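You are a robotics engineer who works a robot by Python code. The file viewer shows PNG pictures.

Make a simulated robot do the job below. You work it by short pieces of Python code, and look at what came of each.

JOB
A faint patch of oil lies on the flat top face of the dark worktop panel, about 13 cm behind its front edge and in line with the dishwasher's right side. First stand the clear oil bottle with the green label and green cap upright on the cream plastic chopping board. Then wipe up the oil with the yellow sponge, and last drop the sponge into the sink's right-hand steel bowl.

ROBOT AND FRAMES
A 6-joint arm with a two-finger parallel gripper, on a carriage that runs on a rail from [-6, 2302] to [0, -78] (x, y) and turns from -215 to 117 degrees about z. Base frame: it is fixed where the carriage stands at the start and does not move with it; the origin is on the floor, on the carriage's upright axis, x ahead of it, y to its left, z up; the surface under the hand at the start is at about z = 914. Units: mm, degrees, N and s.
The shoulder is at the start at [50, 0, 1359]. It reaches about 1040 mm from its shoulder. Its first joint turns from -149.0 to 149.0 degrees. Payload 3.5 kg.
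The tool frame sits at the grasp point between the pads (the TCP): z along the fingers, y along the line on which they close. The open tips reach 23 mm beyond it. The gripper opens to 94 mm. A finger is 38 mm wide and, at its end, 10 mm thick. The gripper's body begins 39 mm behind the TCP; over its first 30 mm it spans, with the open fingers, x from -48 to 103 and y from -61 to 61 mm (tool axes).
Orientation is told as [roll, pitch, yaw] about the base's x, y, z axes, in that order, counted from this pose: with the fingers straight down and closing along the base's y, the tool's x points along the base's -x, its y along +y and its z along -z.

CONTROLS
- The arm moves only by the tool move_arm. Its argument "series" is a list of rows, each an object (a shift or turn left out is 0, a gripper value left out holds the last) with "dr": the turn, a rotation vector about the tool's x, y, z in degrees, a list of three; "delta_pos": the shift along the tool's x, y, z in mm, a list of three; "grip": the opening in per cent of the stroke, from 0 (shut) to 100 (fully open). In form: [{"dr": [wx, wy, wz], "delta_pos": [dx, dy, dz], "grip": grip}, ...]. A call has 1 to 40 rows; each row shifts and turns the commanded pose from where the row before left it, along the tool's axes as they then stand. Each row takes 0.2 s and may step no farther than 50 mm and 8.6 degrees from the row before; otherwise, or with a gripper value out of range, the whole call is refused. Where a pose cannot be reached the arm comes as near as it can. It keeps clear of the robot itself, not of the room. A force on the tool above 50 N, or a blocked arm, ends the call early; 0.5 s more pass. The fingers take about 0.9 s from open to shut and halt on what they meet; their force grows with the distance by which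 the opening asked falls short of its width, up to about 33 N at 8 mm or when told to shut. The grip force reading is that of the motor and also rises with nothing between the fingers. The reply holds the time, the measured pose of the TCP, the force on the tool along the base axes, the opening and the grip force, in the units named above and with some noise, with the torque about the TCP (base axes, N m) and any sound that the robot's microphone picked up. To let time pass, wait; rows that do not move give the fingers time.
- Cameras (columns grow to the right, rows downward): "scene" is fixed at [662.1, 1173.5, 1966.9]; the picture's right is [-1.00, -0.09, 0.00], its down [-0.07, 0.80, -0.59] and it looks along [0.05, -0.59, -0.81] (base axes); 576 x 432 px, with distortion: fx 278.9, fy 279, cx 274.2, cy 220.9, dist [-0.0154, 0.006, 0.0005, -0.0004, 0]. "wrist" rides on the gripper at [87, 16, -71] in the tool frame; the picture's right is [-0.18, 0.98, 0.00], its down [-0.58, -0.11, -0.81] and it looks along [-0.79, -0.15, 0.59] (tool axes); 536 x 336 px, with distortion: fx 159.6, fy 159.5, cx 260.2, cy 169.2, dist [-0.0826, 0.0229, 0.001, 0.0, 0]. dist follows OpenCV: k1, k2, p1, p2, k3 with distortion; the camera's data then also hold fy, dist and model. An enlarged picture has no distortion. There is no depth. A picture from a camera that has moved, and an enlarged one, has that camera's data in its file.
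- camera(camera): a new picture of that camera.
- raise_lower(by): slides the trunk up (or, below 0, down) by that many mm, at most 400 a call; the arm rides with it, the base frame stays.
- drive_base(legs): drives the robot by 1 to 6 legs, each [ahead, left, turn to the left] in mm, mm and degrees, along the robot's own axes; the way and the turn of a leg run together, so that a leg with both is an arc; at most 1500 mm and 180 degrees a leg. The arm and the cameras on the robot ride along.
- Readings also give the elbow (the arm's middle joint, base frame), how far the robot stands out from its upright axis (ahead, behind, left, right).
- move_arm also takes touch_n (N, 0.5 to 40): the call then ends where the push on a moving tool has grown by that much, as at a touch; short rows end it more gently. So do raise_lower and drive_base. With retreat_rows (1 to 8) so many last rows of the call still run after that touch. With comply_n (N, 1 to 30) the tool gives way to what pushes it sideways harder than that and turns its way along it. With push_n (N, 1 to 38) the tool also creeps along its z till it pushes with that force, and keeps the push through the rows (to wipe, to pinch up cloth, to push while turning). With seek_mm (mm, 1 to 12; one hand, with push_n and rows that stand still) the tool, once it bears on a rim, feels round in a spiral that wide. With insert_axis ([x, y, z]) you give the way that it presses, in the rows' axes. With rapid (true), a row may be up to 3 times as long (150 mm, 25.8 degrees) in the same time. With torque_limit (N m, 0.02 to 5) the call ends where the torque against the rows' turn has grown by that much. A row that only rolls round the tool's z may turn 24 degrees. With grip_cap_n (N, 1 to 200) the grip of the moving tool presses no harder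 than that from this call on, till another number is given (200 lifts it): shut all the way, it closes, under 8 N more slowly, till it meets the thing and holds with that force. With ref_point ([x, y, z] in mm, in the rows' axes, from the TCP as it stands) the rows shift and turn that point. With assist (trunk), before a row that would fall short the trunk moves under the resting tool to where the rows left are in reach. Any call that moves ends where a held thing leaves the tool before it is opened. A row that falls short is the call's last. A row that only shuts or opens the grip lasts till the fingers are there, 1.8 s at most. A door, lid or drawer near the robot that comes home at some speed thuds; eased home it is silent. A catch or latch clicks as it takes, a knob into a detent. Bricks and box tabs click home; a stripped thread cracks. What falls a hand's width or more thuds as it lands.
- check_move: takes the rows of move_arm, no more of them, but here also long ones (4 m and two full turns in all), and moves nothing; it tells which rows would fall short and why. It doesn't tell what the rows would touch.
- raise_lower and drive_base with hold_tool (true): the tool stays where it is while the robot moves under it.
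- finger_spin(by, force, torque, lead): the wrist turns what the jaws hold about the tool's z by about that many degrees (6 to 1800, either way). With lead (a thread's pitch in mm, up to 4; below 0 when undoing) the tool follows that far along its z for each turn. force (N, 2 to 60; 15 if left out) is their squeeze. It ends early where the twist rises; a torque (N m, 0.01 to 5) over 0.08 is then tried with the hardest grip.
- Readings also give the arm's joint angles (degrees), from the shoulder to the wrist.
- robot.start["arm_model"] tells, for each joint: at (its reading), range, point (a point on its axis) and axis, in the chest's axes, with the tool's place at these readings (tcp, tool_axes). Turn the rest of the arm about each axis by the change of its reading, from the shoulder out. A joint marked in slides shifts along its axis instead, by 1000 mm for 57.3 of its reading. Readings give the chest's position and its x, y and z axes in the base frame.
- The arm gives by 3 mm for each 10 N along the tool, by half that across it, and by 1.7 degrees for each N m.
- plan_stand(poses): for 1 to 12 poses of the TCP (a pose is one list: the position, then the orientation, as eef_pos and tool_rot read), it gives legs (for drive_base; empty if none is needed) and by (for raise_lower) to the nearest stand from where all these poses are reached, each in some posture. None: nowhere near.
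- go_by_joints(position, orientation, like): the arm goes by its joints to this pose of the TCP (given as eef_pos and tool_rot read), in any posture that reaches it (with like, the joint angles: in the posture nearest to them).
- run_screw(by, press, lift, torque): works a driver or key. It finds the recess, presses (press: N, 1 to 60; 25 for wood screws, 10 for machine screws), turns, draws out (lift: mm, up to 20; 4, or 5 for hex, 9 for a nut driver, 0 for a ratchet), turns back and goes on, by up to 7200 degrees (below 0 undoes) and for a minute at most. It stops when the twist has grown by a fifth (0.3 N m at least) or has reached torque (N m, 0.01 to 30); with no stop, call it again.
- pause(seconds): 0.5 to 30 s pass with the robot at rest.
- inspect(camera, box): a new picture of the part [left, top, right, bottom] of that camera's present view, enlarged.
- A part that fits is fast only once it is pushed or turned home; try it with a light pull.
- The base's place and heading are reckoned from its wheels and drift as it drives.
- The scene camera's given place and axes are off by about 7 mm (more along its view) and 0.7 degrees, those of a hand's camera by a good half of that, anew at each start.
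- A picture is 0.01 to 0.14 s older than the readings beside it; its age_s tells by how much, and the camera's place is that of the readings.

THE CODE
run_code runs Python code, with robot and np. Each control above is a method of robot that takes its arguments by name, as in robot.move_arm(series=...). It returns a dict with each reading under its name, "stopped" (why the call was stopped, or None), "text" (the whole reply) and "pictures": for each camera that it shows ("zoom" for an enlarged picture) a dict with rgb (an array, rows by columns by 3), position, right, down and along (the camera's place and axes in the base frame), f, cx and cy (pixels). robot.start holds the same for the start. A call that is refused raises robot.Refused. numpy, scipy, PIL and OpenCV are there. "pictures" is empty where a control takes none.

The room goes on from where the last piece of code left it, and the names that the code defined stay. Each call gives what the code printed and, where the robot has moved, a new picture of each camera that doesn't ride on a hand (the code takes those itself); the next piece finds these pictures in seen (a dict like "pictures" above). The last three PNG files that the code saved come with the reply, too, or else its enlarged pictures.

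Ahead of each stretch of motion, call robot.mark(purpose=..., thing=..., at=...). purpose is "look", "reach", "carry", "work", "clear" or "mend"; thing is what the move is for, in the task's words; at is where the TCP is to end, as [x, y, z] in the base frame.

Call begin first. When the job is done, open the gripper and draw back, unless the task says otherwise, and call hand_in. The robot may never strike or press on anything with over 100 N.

Request:
begin()

```text
The code runs in /workdir/runs/start0.
clock: 0.0
eef_pos: [608.5, 442.3, 1188.1]
tool_rot: [-0.1, 0.0, 0.0]
wrist_force: [0.5, 1.1, 0.3]
wrist_torque: [0.01, 0.03, -0.02]
opening: 94.0
grasp_force: 0.0
joint angles: [-38.4, 0.0, 7.9, 10.0, 0.0, -90.0, 38.4]
elbow: [530.8, 377.2, 1357.6]
trunk travel left (down, up): [-884.0, 86.0]
robot x, y, heading: [1.8, 5.7, 0.2]
stands out: [660.0, 287.0, 2512.0, 288.0]
chest position: [-0.2, 0.8, 1359.0]
chest axes: [[1.0, 0.0, 0.0], [0.0, 1.0, 0.0], [0.0, 0.0, 1.0]]
at 0 s; pictures: scene
```

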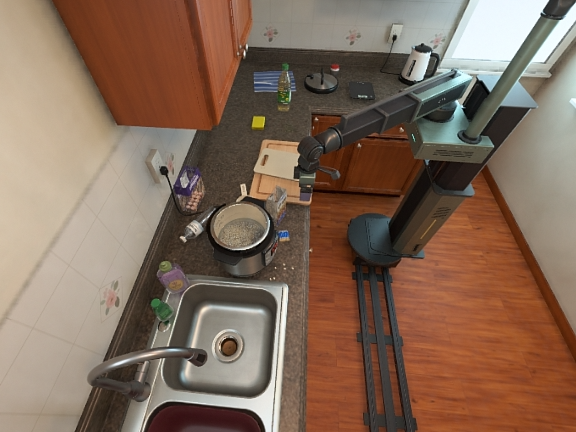

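```python
import json
for k,v in robot.start.items():
    if k!='pictures': print(k, v)
for k,p in robot.start['pictures'].items():
    print(k,{a:b for a,b in p.items() if a!='rgb'})
from PIL import Image
def save(p,name,s=1):
    im=Image.fromarray(p['rgb'])
    if s!=1: im=im.resize((int(im.width*s),int(im.height*s)),Image.LANCZOS)
    im.save(name)
r=robot.camera(camera='wrist'); W0=r['pictures']['wrist']; print({a:b for a,b in W0.items() if a!='rgb'})
save(W0,'w0.png',2)
r=robot.camera(camera='scene'); S0=r['pictures']['scene']
save(S0,'s0.png',2.5)
r=robot.inspect(camera='scene',box=[220,50,340,140]); Z0=r['pictures']['zoom']; print({a:b for a,b in Z0.items() if a!='rgb'}, Z0['rgb'].shape)
save(Z0,'z0.png')
```

```text
stopped None
text clock: 0.0
eef_pos: [608.5, 442.3, 1188.1]
tool_rot: [-0.1, 0.0, 0.0]
wrist_force: [0.5, 1.1, 0.3]
wrist_torque: [0.01, 0.03, -0.02]
opening: 94.0
grasp_force: 0.0
joint angles: [-38.4, 0.0, 7.9, 10.0, 0.0, -90.0, 38.4]
elbow: [530.8, 377.2, 1357.6]
trunk travel left (down, up): [-884.0, 86.0]
robot x, y, heading: [1.8, 5.7, 0.2]
stands out: [660.0, 287.0, 2512.0, 288.0]
chest position: [-0.2, 0.8, 1359.0]
chest axes: [[1.0, 0.0, 0.0], [0.0, 1.0, 0.0], [0.0, 0.0, 1.0]]
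clock 0.0
eef_pos [608.5, 442.3, 1188.1]
tool_rot [-0.1, 0.0, 0.0]
wrist_force [0.5, 1.1, 0.3]
wrist_torque [0.01, 0.03, -0.02]
opening 94.0
grasp_force 0.0
joint angles [-38.4, 0.0, 7.9, 10.0, 0.0, -90.0, 38.4]
elbow [530.8, 377.2, 1357.6]
trunk travel left (down, up) [-884.0, 86.0]
robot x, y, heading [1.8, 5.7, 0.2]
stands out [660.0, 287.0, 2512.0, 288.0]
chest position [-0.2, 0.8, 1359.0]
chest axes [[1.0, 0.0, 0.0], [0.0, 1.0, 0.0], [0.0, 0.0, 1.0]]
arm_model {'at': [-38.39, 0.0, 7.88, 9.99, 0.0, -90.0, 38.39], 'range': [[-147.0, 147.0], [0.0, 0.0], [0.0, 14.0], [0.0, 14.0], [-164.0, 164.0], [-115.0, 115.0], [-172.0, 172.0]], 'point': [[50.0, 0.0, -110.0], [50.0, 0.0, 0.0], [377.3, 259.3, 0.0], [529.6, 380.0, 0.0], [529.6, 380.0, 0.0], [608.0, 442.1, 0.0], [608.0, 442.1, -65.0]], 'axis': [[0.0, 0.0, -1.0], [0.0, 0.0, 0.0], [0.7838, 0.621, 0.0], [0.7838, 0.621, 0.0], [0.7838, 0.621, 0.0], [0.621, -0.7838, 0.0], [0.0, -0.0001, -1.0]], 'slides': [False, False, True, True, False, False, False], 'tcp': [608.0, 442.1, -172.0], 'tool_axes': [[-1.0, 0.0, 0.0], [0.0, 1.0, -0.0001], [0.0, -0.0001, -1.0]]}
scene {'position': array([ 662.1, 1173.5, 1966.9]), 'right': array([-0.996 , -0.0898,  0.    ]), 'down': array([-0.0726,  0.8044, -0.5896]), 'along': array([ 0.053 , -0.5872, -0.8077]), 'f': 278.9, 'cx': 274.2, 'cy': 220.9, 'fy': 279.0, 'dist': array([-0.0154,  0.006 ,  0.0005, -0.0004,  0.    ]), 'model': 'radial', 'age_s': 0.02}
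wrist {'position': array([ 520.6,  457.9, 1258.3]), 'right': array([ 0.1855,  0.9826, -0.0011]), 'down': array([ 0.5804, -0.1086,  0.8071]), 'along': array([ 0.7929, -0.1503, -0.5905]), 'f': 159.6, 'cx': 260.2, 'cy': 169.2, 'fy': 159.5, 'dist': array([-0.0826,  0.0229,  0.001 ,  0.    ,  0.    ]), 'model': 'radial', 'age_s': 0.036}
{'position': array([ 520.6,  457.9, 1258.3]), 'right': array([ 0.1855,  0.9826, -0.0011]), 'down': array([ 0.5804, -0.1086,  0.8071]), 'along': array([ 0.7929, -0.1503, -0.5905]), 'f': 159.6, 'cx': 260.2, 'cy': 169.2, 'fy': 159.5, 'dist': array([-0.0826,  0.0229,  0.001 ,  0.    ,  0.    ]), 'model': 'radial', 'age_s': 0.036}
{'position': array([ 662.1, 1173.5, 1966.9]), 'right': array([-0.996 , -0.0898,  0.    ]), 'down': array([-0.0726,  0.8044, -0.5896]), 'along': array([ 0.053 , -0.5872, -0.8077]), 'f': 1331.0, 'cx': 259.7, 'cy': 821.1, 'age_s': 0.02} (435, 576, 3)
at 0 s; pictures: w0.png, s0.png, z0.png
```

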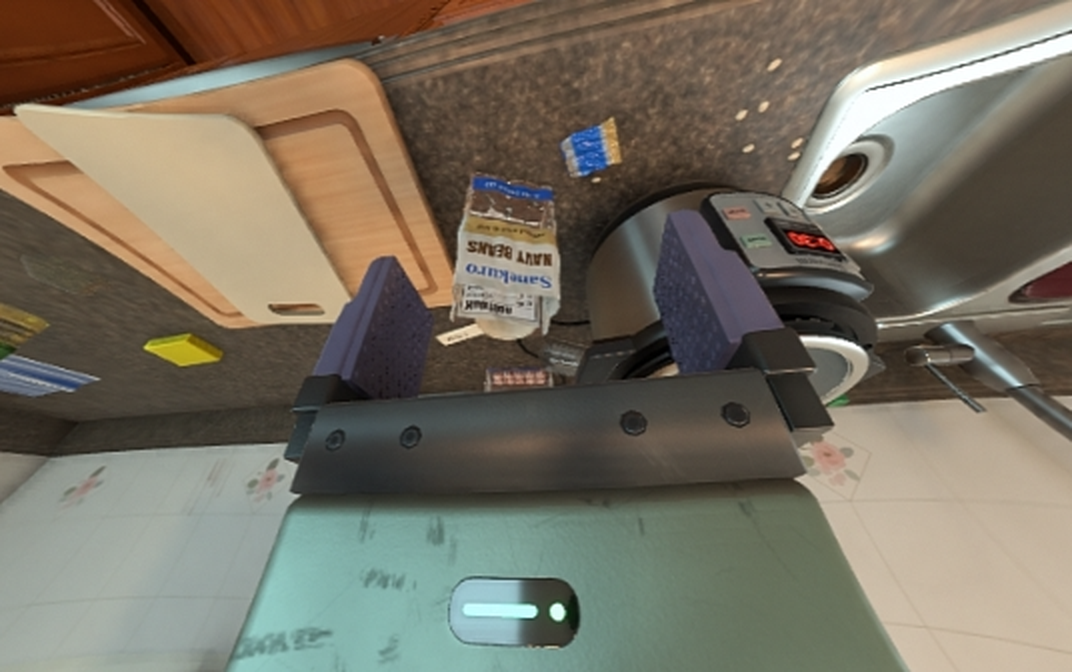

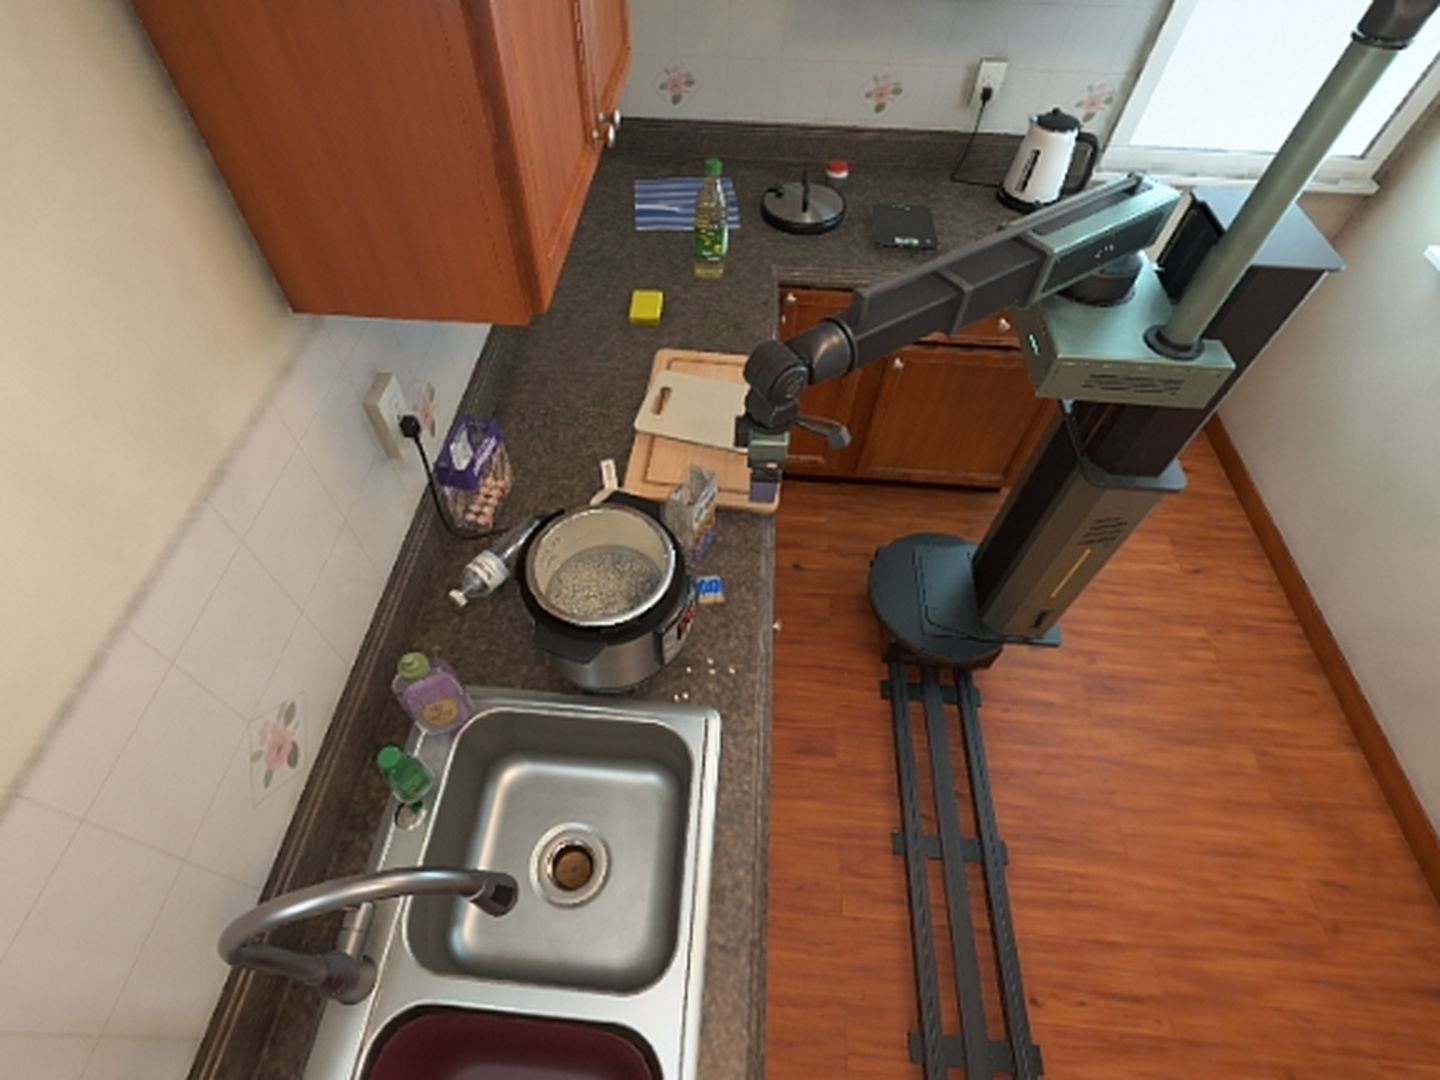

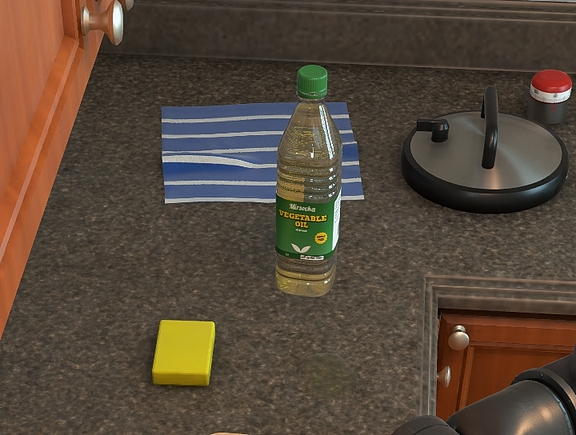

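```python
import cv2
def ray(p,u,v):
    fx=p['f']; fy=p.get('fy',fx)
    if 'dist' in p and p['dist'] is not None:
        K=np.array([[fx,0,p['cx']],[0,fy,p['cy']],[0,0,1]])
        xy=cv2.undistortPointsIter(np.array([[[u,v]]],float),K,np.array(p['dist'],float),None,None,(3,100,1e-9))[0,0]
    else: xy=[(u-p['cx'])/fx,(v-p['cy'])/fy]
    d=np.array(p['right'])*xy[0]+np.array(p['down'])*xy[1]+np.array(p['along'])
    return np.array(p['position'],float),d/np.linalg.norm(d)
def bp(p,u,v,z=914):
    o,d=ray(p,u,v); return o+d*(z-o[2])/d[2]
def proj(p,X):
    X=np.array(X,float)-np.array(p['position'])
    c=np.array([X@np.array(p['right']),X@np.array(p['down']),X@np.array(p['along'])])
    x,y=c[0]/c[2],c[1]/c[2]
    if 'dist' in p and p['dist'] is not None:
        k1,k2,p1,p2,k3=p['dist']; r2=x*x+y*y; s=1+k1*r2+k2*r2*r2+k3*r2**3
        x,y=x*s+2*p1*x*y+p2*(r2+2*x*x), y*s+p1*(r2+2*y*y)+2*p2*x*y
    return np.array([p['f']*x+p['cx'],p.get('fy',p['f'])*y+p['cy']])
def tri(obs):
    A=np.zeros((3,3));b=np.zeros(3)
    for p,u,v in obs:
        o,d=ray(p,u,v); M=np.eye(3)-np.outer(d,d); A+=M;b+=M@o
    X=np.linalg.solve(A,b)
    return X,[float(np.linalg.norm(np.cross(X-ray(p,u,v)[0],ray(p,u,v)[1]))) for p,u,v in obs]
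def zoom(cam,box,name=None,s=1.5):
    p=robot.inspect(camera=cam,box=box)['pictures']['zoom']
    if name: save(p,name,s)
    return p
np.set_printoptions(precision=1,suppress=True)
print('patch',bp(Z0,325,375)); print('bottle base',bp(Z0,305,283)); print('sponge',bp(Z0,183,355,930))
print('edge',bp(Z0,437,310),bp(Z0,435,410))
Z1=zoom('scene',[244,88,316,142],'z1.png',2)
Z2=zoom('scene',[240,132,340,207],'z2.png',2)
Z3=zoom('scene',[250,60,322,114],'z3.png',2)
```

```text
patch [ 711.2 -312.8  914. ]
bottle base [ 751.7 -519.5  914. ]
sponge [ 896.3 -316.1  930. ]
edge [ 568.3 -471.2  914. ] [ 568.3 -252.8  914. ]
at 0 s; pictures: z1.png, z2.png, z3.png
```

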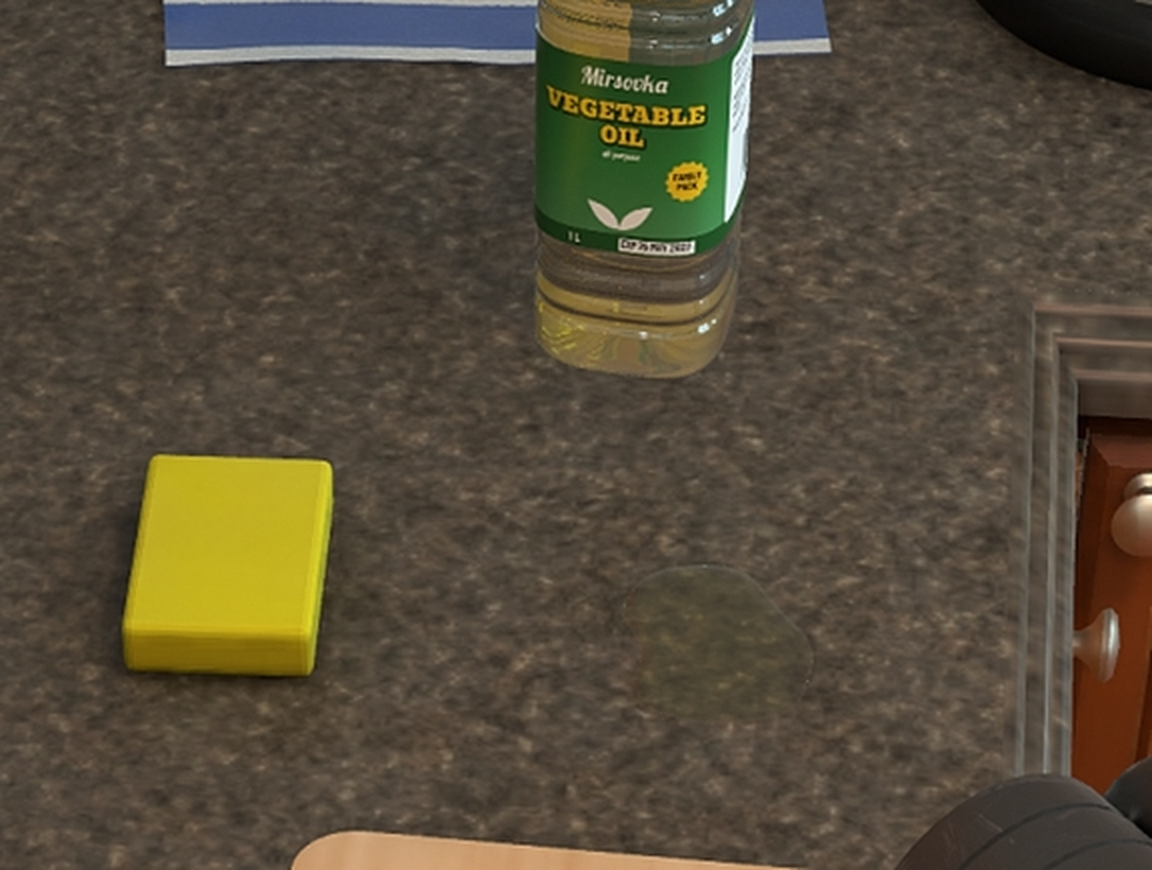

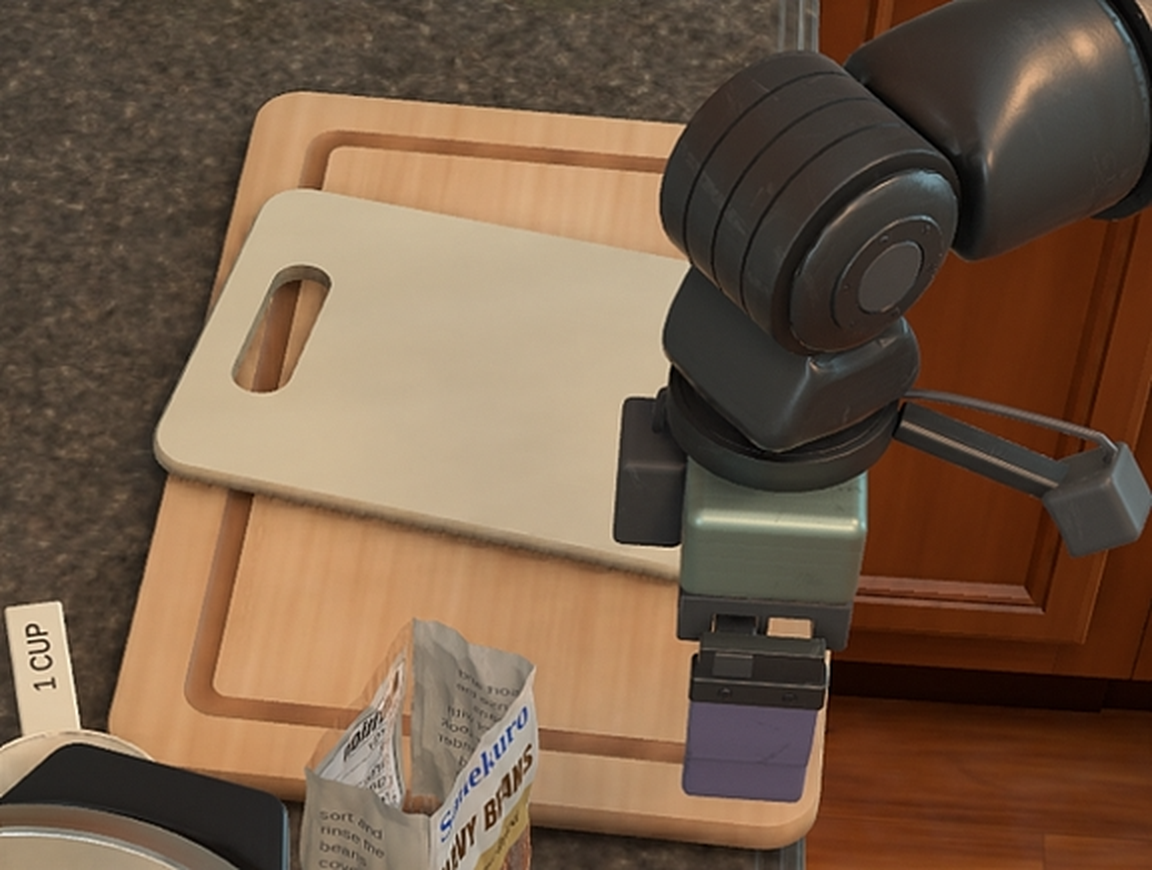

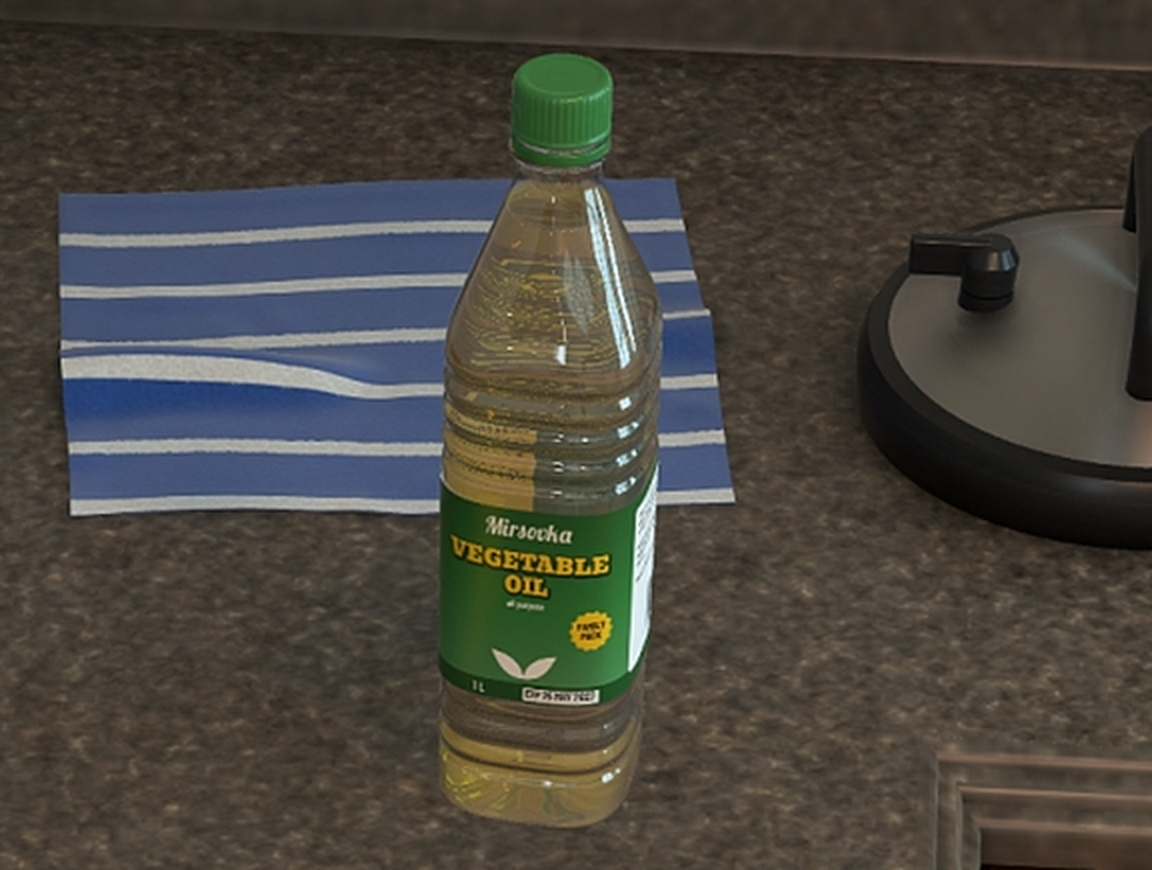

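```python
WZ1=zoom('wrist',[0,20,240,200],'wz1.png',2)
WZ2=zoom('wrist',[0,130,130,220],'wz2.png',2)
Z4=zoom('scene',[100,0,290,143],'z4.png',2)
print(WZ1['rgb'].shape,WZ2['rgb'].shape)
for n,(u,v) in {'wallbase1':(520,330),'wallbase2':(262,900),'frontedge':(768,900),'frontedge2':(776,530),'backwall':(800,160)}.items(): print(n,bp(S0,u/2.5,v/2.5))
```

```text
(332, 536, 3) (332, 536, 3)
wallbase1 [1194.4 -225.4  914. ]
wallbase2 [1258.7 1050.4  914. ]
frontedge [565.  986.7 914. ]
frontedge2 [563.3 339.9 914. ]
backwall [  505.5 -1173.1   914. ]
at 0 s; pictures: wz1.png, wz2.png, z4.png
```

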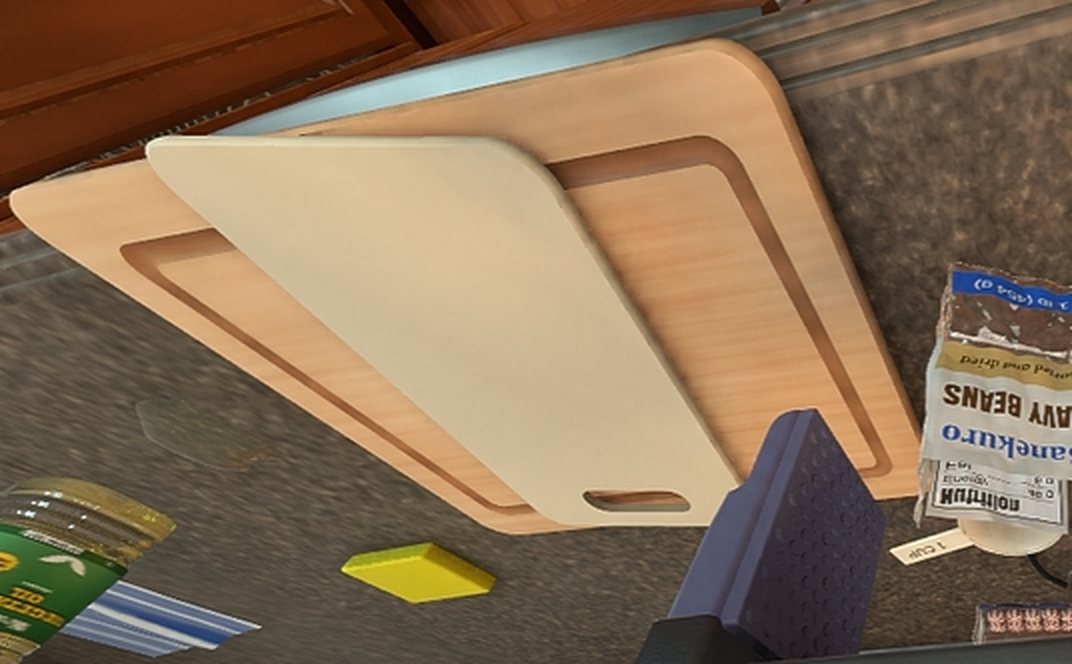

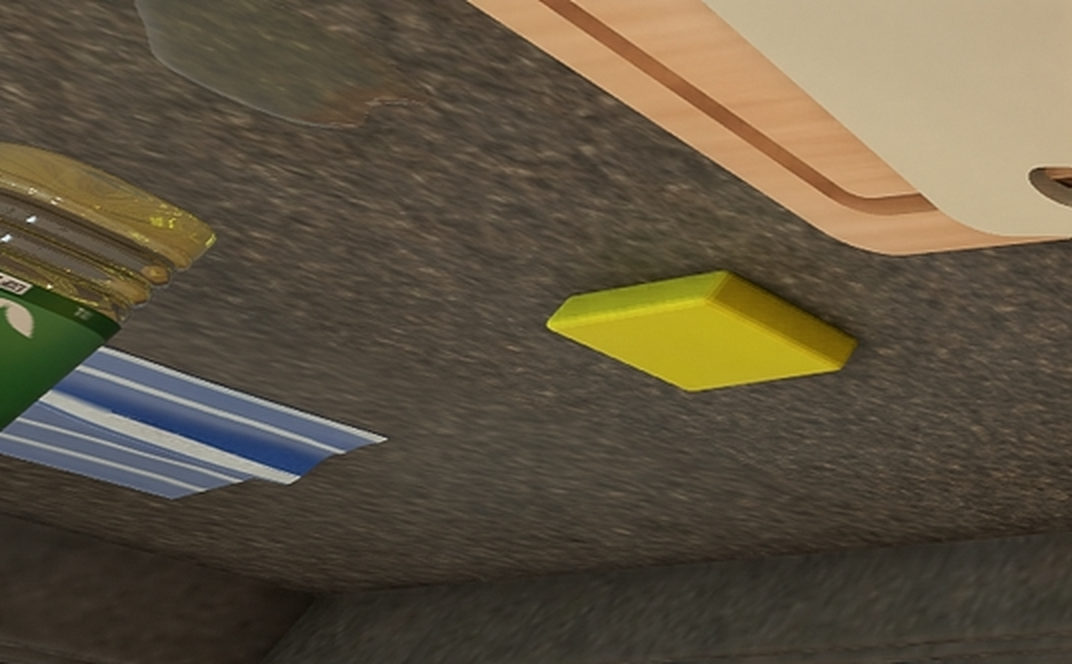

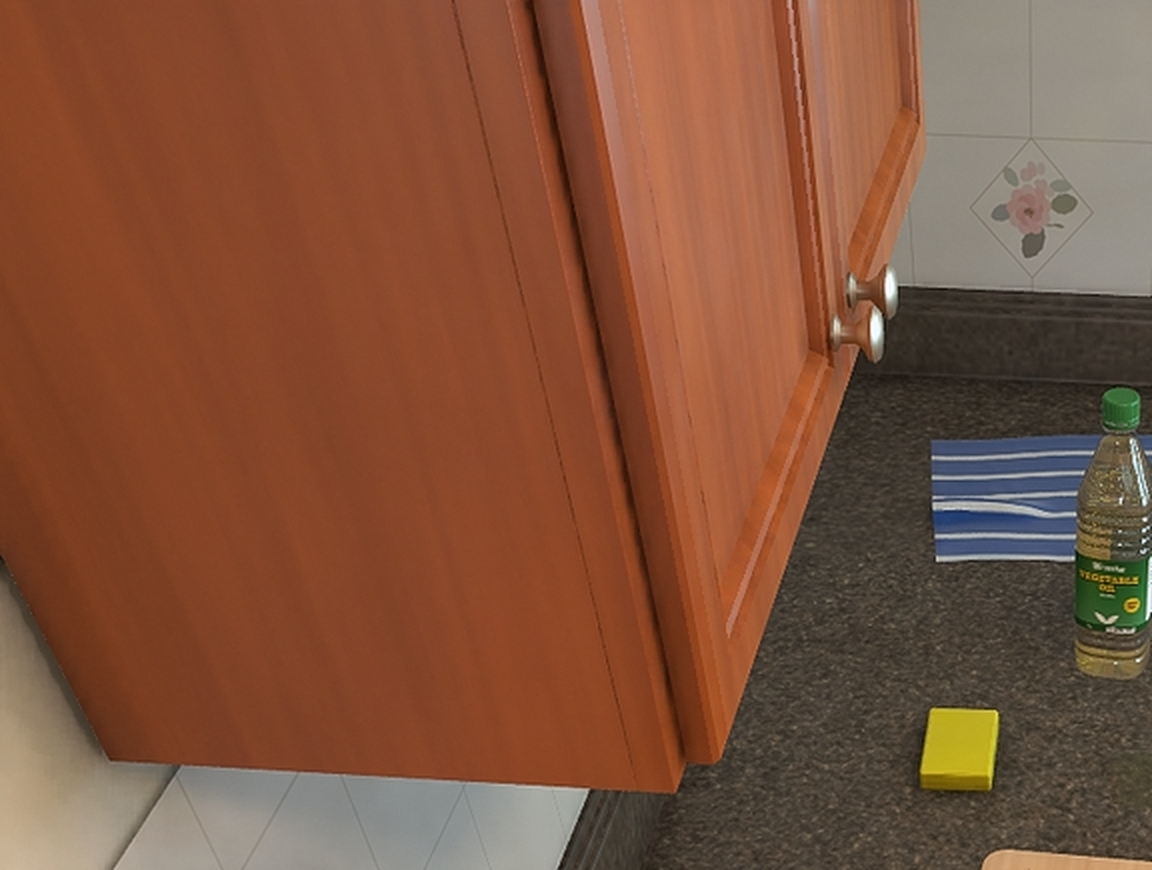

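```python
def h(u,v): return (u/2-0.25,v/2-0.25)
pairs={'sponge near-front top':((Z1,*h(315,632)),(WZ2,*h(708,300))),
'sponge near-front bottom':((Z1,*h(312,675)),(WZ2,*h(724,270))),
'sponge far-front top':((Z1,*h(331,461)),(WZ2,*h(547,325))),
'sponge far-back top':((Z1,*h(152,455)),(WZ2,*h(691,391))),
'sponge near-back top':((Z1,*h(123,627)),(WZ2,*h(840,368))),
'cloth corner':((Z1,*h(166,65)),(WZ2,*h(387,439))),
'cloth far corner':((Z3,*h(59,193)),(WZ2,*h(173,498))),
'slot far end':((Z2,*h(305,265)),(WZ1,*h(584,495))),
'slot near end':((Z2,*h(258,392)),(WZ1,*h(691,507))),
'groove inner corner near-back':((Z2,*h(216,692)),(WZ1,*h(876,466))),
'groove inner corner far-back':((Z2,*h(331,148)),(WZ2,*h(858,196))),
}
for n,o in pairs.items():
    X,e=tri(o); print(n,X,np.round(e,1), 'z914',bp(*o[0]),bp(*o[1]), 'z942',bp(*o[0],942),bp(*o[1],942))
print('board corners wrist', [bp(WZ1,*h(*q),942) for q in [(135,138),(520,140),(765,527),(558,527)]])
print('board corners scene', [bp(Z2,*h(*q),942) for q in [(275,183),(145,455),(680,560),(688,262)]])
print('patch scene',[bp(Z1,*h(*q)) for q in [(625,610),(700,563),(770,595),(812,655),(780,715),(710,725),(645,700)]])
print('patch wrist',[bp(WZ1,*h(*q)) for q in [(137,405),(147,435),(190,458),(240,470),(275,455),(240,420),(180,398)]])
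# cabinet
for z in (1340,1370,1400,1430):
    print(z,bp(Z4,*h(108,759),z),bp(Z4,*h(677,792),z),bp(Z4,*h(718,763),z+15),bp(Z4,*h(925,155),z+15),bp(Z4,*h(884,335),z+70))
# bottle
print('bottle front bottom',bp(Z3,*h(535,824)),bp(Z3,*h(441,790)),bp(Z3,*h(632,780)))
for z in (1170,1180,1190,1200): print(z,bp(Z3,*h(563,76),z))
# finger check
print(proj(Z2,[608.5+19,442.3+52,1188.1-23])*2,proj(Z2,[608.5-19,442.3+52,1188.1-23])*2)
```

```text
sponge near-front top [ 862.3 -283.2  921. ] [7.1 7.1] z914 [ 861.  -303.6  914. ] [ 868.1 -284.2  914. ] z942 [ 855.7 -264.3  942. ] [ 839.9 -223.8  942. ]
sponge near-front bottom [ 864.1 -290.8  897.7] [5.4 5.4] z914 [ 859.1 -276.5  914. ] [ 847.8 -247.   914. ] z942 [ 853.9 -237.9  942. ] [ 821.2 -189.6  942. ]
sponge far-front top [ 869.5 -406.   915.8] [5.6 5.6] z914 [ 867.3 -416.9  914. ] [ 871.1 -399.   914. ] z942 [ 861.8 -374.6  942. ] [ 842.5 -329.3  942. ]
sponge far-back top [ 940.8 -400.1  917.9] [5.6 5.6] z914 [ 939.8 -414.5  914. ] [ 944.1 -397.6  914. ] z942 [ 932.4 -372.3  942. ] [ 909.7 -328.1  942. ]
sponge near-back top [ 936.4 -285.3  918. ] [6. 6.] z914 [ 935.8 -300.1  914. ] [ 938.9 -281.6  914. ] z942 [ 928.5 -260.9  942. ] [ 904.9 -221.5  942. ]
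cloth corner [ 981.  -734.1  895.4] [4.8 4.8] z914 [ 973.1 -708.1  914. ] [ 957.  -662.1  914. ] z942 [ 964.8 -658.1  942. ] [ 921.5 -571.   942. ]
cloth far corner [ 1027.4 -1033.9   892.2] [5.1 5.1] z914 [1017.3 -996.7  914. ] [ 997.1 -932.4  914. ] z942 [1007.8 -939.   942. ] [ 958.3 -819.3  942. ]
slot far end [817.5 -39.7 914.1] [7.3 7.3] z914 [816.6 -50.7 914. ] [814.8 -27.7 914. ] z942 [812.5 -18.1 942. ] [790.8  11.7 942. ]
slot near end [824.3  83.1 943.7] [6.7 6.7] z914 [829.3  41.3 914. ] [848.4  59.  914. ] z942 [824.8  71.4 942. ] [821.7  91.4 942. ]
groove inner corner near-back [820.  259.1 932.3] [7.5 7.5] z914 [825.8 233.1 914. ] [829.8 256.5 914. ] z942 [821.4 258.1 942. ] [804.6 272.9 942. ]
groove inner corner far-back [ 814.8 -134.6  912.1] [5.6 5.6] z914 [ 812.9 -140.6  914. ] [ 811.9 -121.3  914. ] z942 [ 808.9 -105.6  942. ] [788.2 -74.2 942. ]
board corners wrist [array([532.2,  13.3, 942. ]), array([567.3, 195.2, 942. ]), array([859.2, 139.4, 942. ]), array([824. , -48.8, 942. ])]
board corners scene [array([833.6, -76.7, 942. ]), array([871.3, 117.3, 942. ]), array([626.2, 161.8, 942. ]), array([629.8, -36.8, 942. ])]
patch scene [array([ 741.9, -328.5,  914. ]), array([ 714.6, -361.7,  914. ]), array([ 686. , -343.3,  914. ]), array([ 667.8, -306.4,  914. ]), array([ 678.2, -267.8,  914. ]), array([ 704.5, -259.3,  914. ]), array([ 730.2, -272.5,  914. ])]
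patch wrist [array([ 660.9, -284. ,  914. ]), array([ 685. , -321.7,  914. ]), array([ 711.1, -323.6,  914. ]), array([ 730.2, -300.6,  914. ]), array([ 722. , -246.5,  914. ]), array([ 687.1, -224.7,  914. ]), array([ 662.1, -241.3,  914. ])]
1340 [1329.6  326.8 1340. ] [ 970.   327.8 1340. ] [ 944.3  317.8 1355. ] [ 947.3 -628.  1355. ] [ 905.8 -127.9 1410. ]
1370 [1297.6  367.3 1370. ] [ 955.3  368.3 1370. ] [ 930.4  359.7 1385. ] [ 933.4 -539.7 1385. ] [ 892.6  -57.8 1440. ]
1400 [1265.7  407.8 1400. ] [ 940.5  408.8 1400. ] [ 916.6  401.7 1415. ] [ 919.4 -451.4 1415. ] [ 879.5   12.3 1470. ]
1430 [1233.7  448.3 1430. ] [ 925.8  449.2 1430. ] [ 902.8  443.6 1445. ] [ 905.4 -363.1 1445. ] [ 866.4   82.4 1500. ]
bottle front bottom [ 750.7 -488.1  914. ] [ 791.4 -509.2  914. ] [ 712.7 -523.6  914. ]
1170 [ 753.2 -575.5 1170. ]
1180 [ 752.1 -553.5 1180. ]
1190 [ 750.9 -531.6 1190. ]
1200 [ 749.8 -509.6 1200. ]
[686.4 808.5] [803.3 816.6]
at 0 s; pictures: none, as the robot has not moved
```

```python
from scipy.spatial.transform import Rotation as Rot, Slerp
R0=np.diag([-1.,1,-1])
def Rm(rpy): return Rot.from_euler('xyz',rpy,degrees=True).as_matrix()@R0
for d in ([0,0,-70],[0,0,30],[0,0,100],[0,0,250],[-140,-970,-70]):
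    try:
        r=robot.check_move(series=[{'delta_pos':d}]); print(d,r['text'])
    except Exception as e: print(d,e)
print(robot.plan_stand(poses=[[750,-530,1180,0,0,0],[750,-530,1250,0,0,0],[700,50,1210,0,0,0]])['text'])
print(robot.plan_stand(poses=[[895,-320,940,0,0,90],[700,-300,940,0,0,90]])['text'])
print(robot.plan_stand(poses=[[895,-320,940,0,0,-90],[700,-300,940,0,0,-90]])['text'])
```

```text
[0, 0, -70] would fall short: row 1 (row 1: the arm can't take that pose from this posture; short by 70.0 mm and 0.0 degrees; no clear posture reaches the last pose from here; with assist the robot looks for a place from which the rows are in reach)
[0, 0, 30] would fall short: row 1 (row 1: the arm can't take that pose from this posture; short by 30.0 mm and 0.0 degrees; no clear posture reaches the last pose from here; with assist the robot looks for a place from which the rows are in reach)
[0, 0, 100] would fall short: row 1 (row 1: the arm can't take that pose from this posture; short by 100.0 mm and 0.0 degrees; the last pose is in reach with the trunk moved by -100.0 mm; with assist the robot looks for a place from which the rows are in reach)
[0, 0, 250] would fall short: row 1 (row 1: the arm can't take that pose from this posture; short by 250.0 mm and 0.0 degrees; the last pose is in reach with the trunk moved by -250.0 mm; with assist the robot looks for a place from which the rows are in reach)
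[-140, -970, -70] would fall short: row 1 (row 1: the arm can't take that pose from this posture; short by 958.0 mm and 0.0 degrees; no clear posture reaches the last pose from here; with assist the robot looks for a place from which the rows are in reach)
legs: None
by: None
legs: None
by: None
legs: None
by: None
at 0 s; pictures: scene
```

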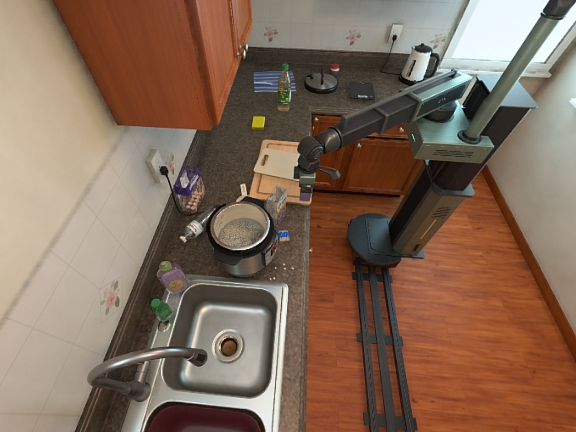

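```python
last=robot.start
def show(r):
    global last
    last=r
    print({k:r.get(k) for k in ('clock','eef_pos','tool_rot','wrist_force','wrist_torque','opening','grasp_force','stopped','joint angles','robot x, y, heading','trunk travel left (down, up)')})
    known=('clock','eef_pos','tool_rot','wrist_force','wrist_torque','opening','grasp_force','joint angles','elbow','trunk travel','robot x','stands out','chest')
    for l in r['text'].split('\n'):
        if not l.startswith(known): print('  >',l)
    return r
def Rz(a): return Rot.from_euler('z',a,degrees=True).as_matrix()
def rows_from(P,Y,G=None):
    rows=[]
    for i in range(1,len(P)):
        R=Rz(Y[i-1])@R0
        d=np.array([P[i][0]-P[i-1][0],P[i][1]-P[i-1][1],0.])
        row={'delta_pos':[float(x) for x in R.T@d],'dr':[0,0,float(-(Y[i]-Y[i-1]))]}
        if G is not None and G[i] is not None: row['grip']=float(G[i])
        rows.append(row)
    return rows
def prof(n,ramp=3):
    v=np.array([min(1,(i+1)/(ramp+1),(n-i)/(ramp+1)) for i in range(n)],float)
    return np.r_[0,np.cumsum(v)/v.sum()]
def bez(C,m=200):
    C=np.array(C,float); t=np.linspace(0,1,m)[:,None]
    from math import comb
    n=len(C)-1
    return sum(comb(n,i)*t**i*(1-t)**(n-i)*C[i] for i in range(n+1))
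def path(C,y0,y1,step=45,ramp=3,dstep=8):
    B=bez(C); s=np.r_[0,np.cumsum(np.linalg.norm(np.diff(B,axis=0),axis=1))]
    for n in range(1,41):
        f=prof(n,ramp); m=np.diff(f).max()
        if m*s[-1]<=step and m*abs(y1-y0)<=dstep: break
    P=np.c_[np.interp(f*s[-1],s,B[:,0]),np.interp(f*s[-1],s,B[:,1])]
    return P,y0+(y1-y0)*f
robot.mark(purpose='reach',thing='oil bottle',at=[750,-520,1180])
show(robot.raise_lower(by=78))
show(robot.drive_base(legs=[[0,-78,0]]))
p=np.array(last['eef_pos'])
P,Y=path([p[:2],[715,-340]],0,0)
rows=rows_from(P,Y)
c=robot.check_move(series=rows); print(len(rows),c['text'])
if 'short' not in c['text'] or 'no row' in c['text']:
    show(robot.move_arm(series=rows))
    W1=robot.camera(camera='wrist')['pictures']['wrist']; save(W1,'w1.png',2)
```

```text
{'clock': 1.5, 'eef_pos': [609.1, 442.8, 1265.2], 'tool_rot': [-0.1, 0.0, 0.0], 'wrist_force': [0.4, -0.5, 0.3], 'wrist_torque': [0.02, -0.04, 0.0], 'opening': 94.0, 'grasp_force': 0.1, 'stopped': None, 'joint angles': [-38.4, 0.0, 7.9, 10.0, 0.0, -90.0, 38.4], 'robot x, y, heading': [1.8, 5.7, 0.2], 'trunk travel left (down, up)': [-962.0, 8.0]}
{'clock': 2.7, 'eef_pos': [607.3, 365.7, 1266.5], 'tool_rot': [-0.1, 0.0, 0.0], 'wrist_force': [0.6, -0.3, 0.4], 'wrist_torque': [0.02, -0.02, -0.02], 'opening': 94.0, 'grasp_force': 0.0, 'stopped': None, 'joint angles': [-38.4, 0.0, 7.9, 10.0, 0.0, -90.0, 38.4], 'robot x, y, heading': [-0.0, -73.2, 0.2], 'trunk travel left (down, up)': [-963.0, 7.0]}
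19 every row is in reach
{'clock': 7.0, 'eef_pos': [714.1, -339.7, 1266.6], 'tool_rot': [-0.1, 0.0, 0.0], 'wrist_force': [1.1, 0.7, 0.7], 'wrist_torque': [0.01, 0.02, -0.02], 'opening': 94.0, 'grasp_force': 0.0, 'stopped': None, 'joint angles': [21.7, 0.0, 8.2, 9.9, 0.0, -90.0, -21.7], 'robot x, y, heading': [-0.0, -73.3, 0.2], 'trunk travel left (down, up)': [-963.0, 7.0]}
  > joints allow a turn about the tool's z of: [190.0, -150.0]
at 7 s; pictures: scene, w1.png
```

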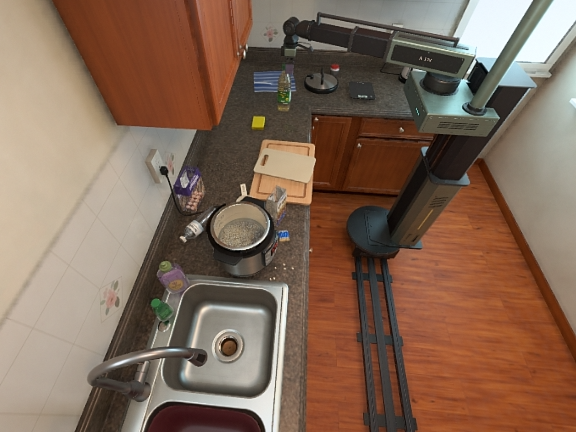

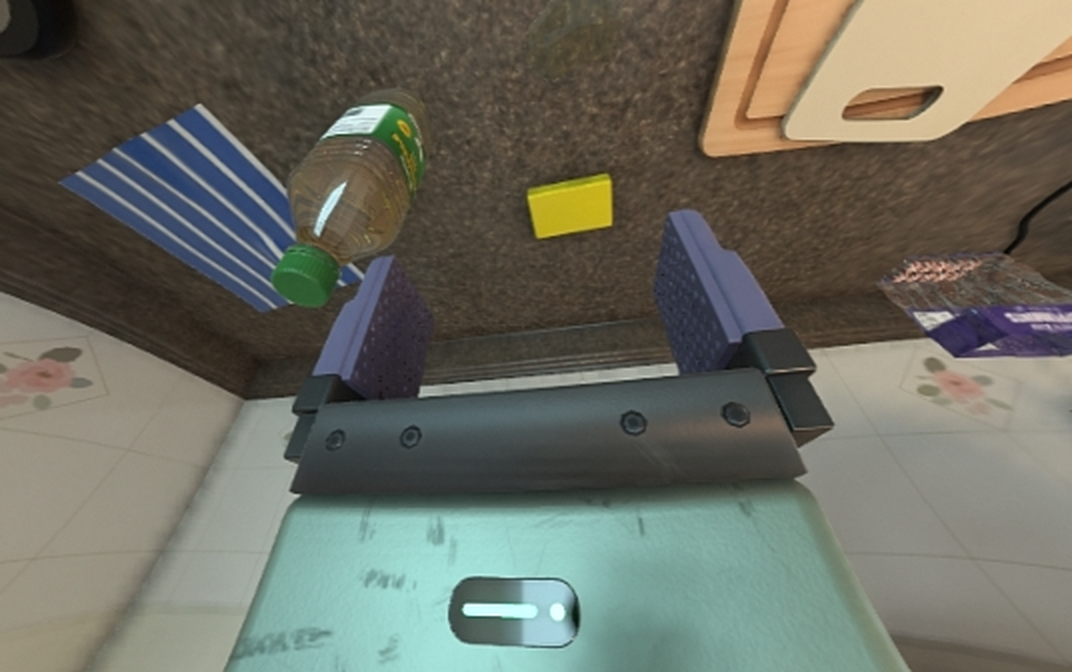

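```python
WA=zoom('wrist',[105,105,205,168],'wa.png',2)
WB=zoom('wrist',[235,72,335,135],'wb.png',2)
WC=zoom('wrist',[230,0,350,75],'wc.png',2)
WD=zoom('wrist',[340,0,500,100])
WE=zoom('wrist',[20,35,230,166])
```

```text
at 7 s; pictures: wa.png, wb.png, wc.png
```

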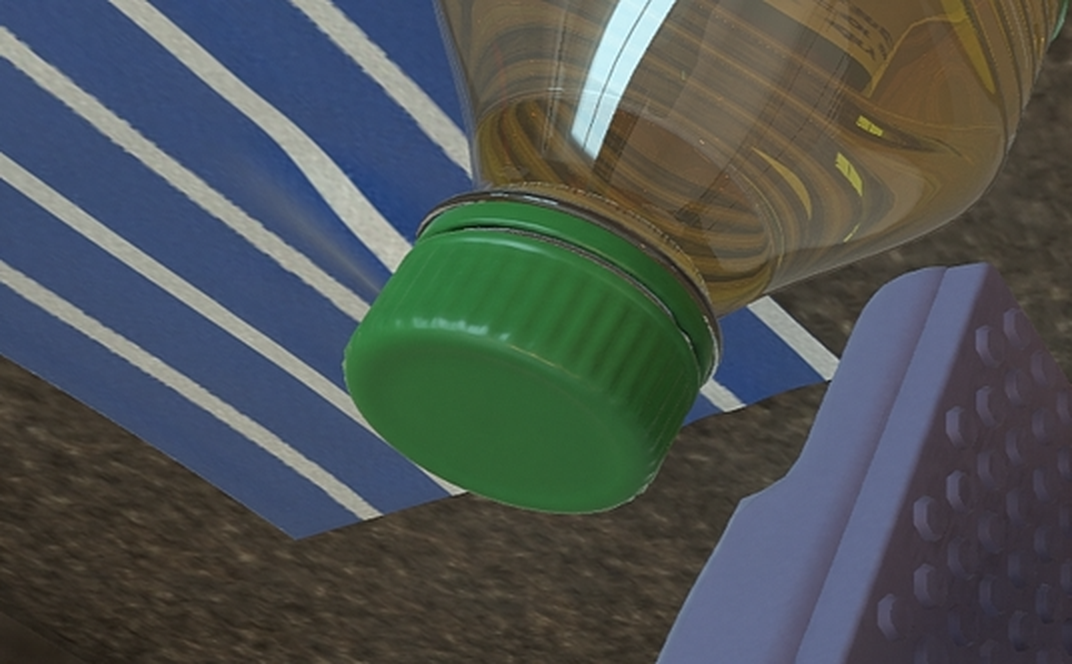

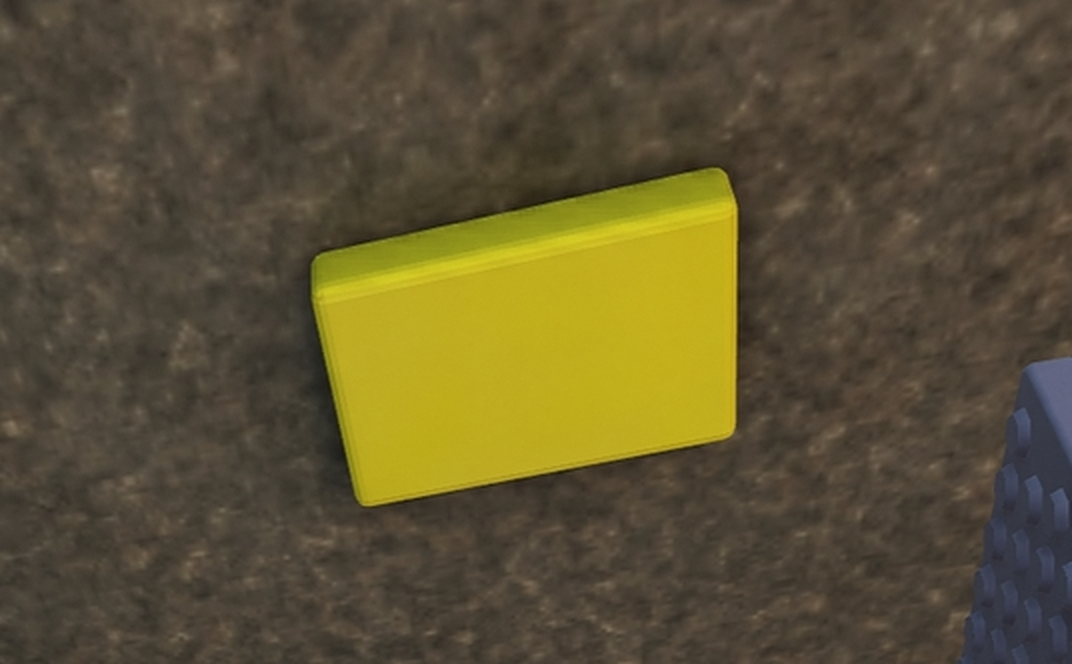

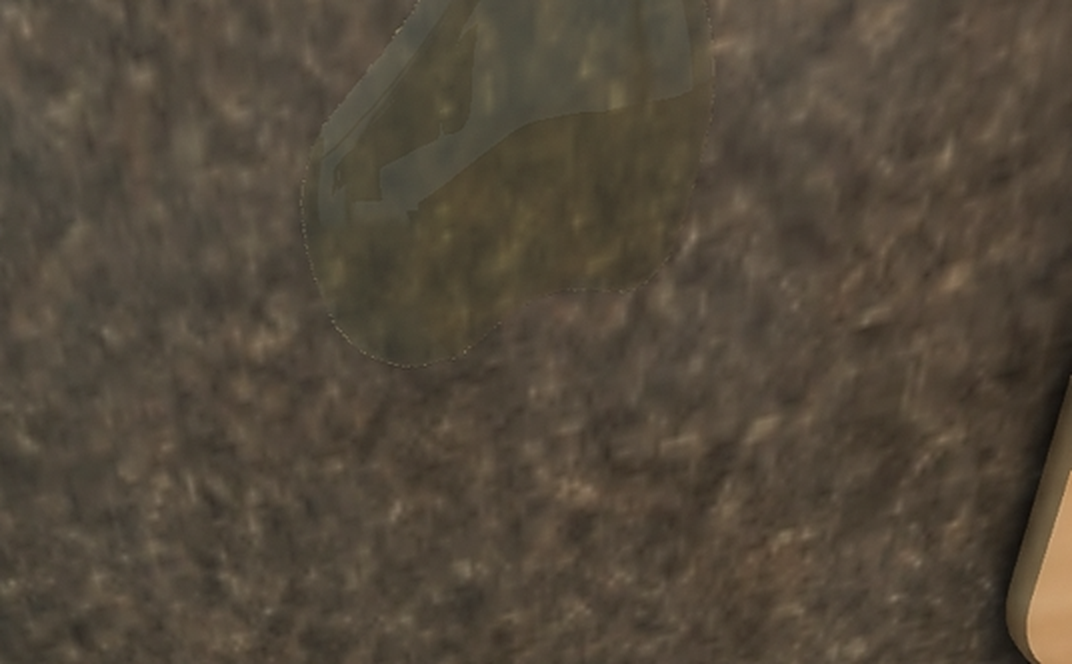

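```python
Z5=zoom('scene',[240,132,340,207],'z5.png',2)
Z6=zoom('scene',[250,40,322,94],'z6.png',2)
save(WD,'wd.png',2)
REF=[zoom('scene',[256,102,320,150]) for i in range(4)]
```

```text
at 7 s; pictures: z5.png, z6.png, wd.png
```

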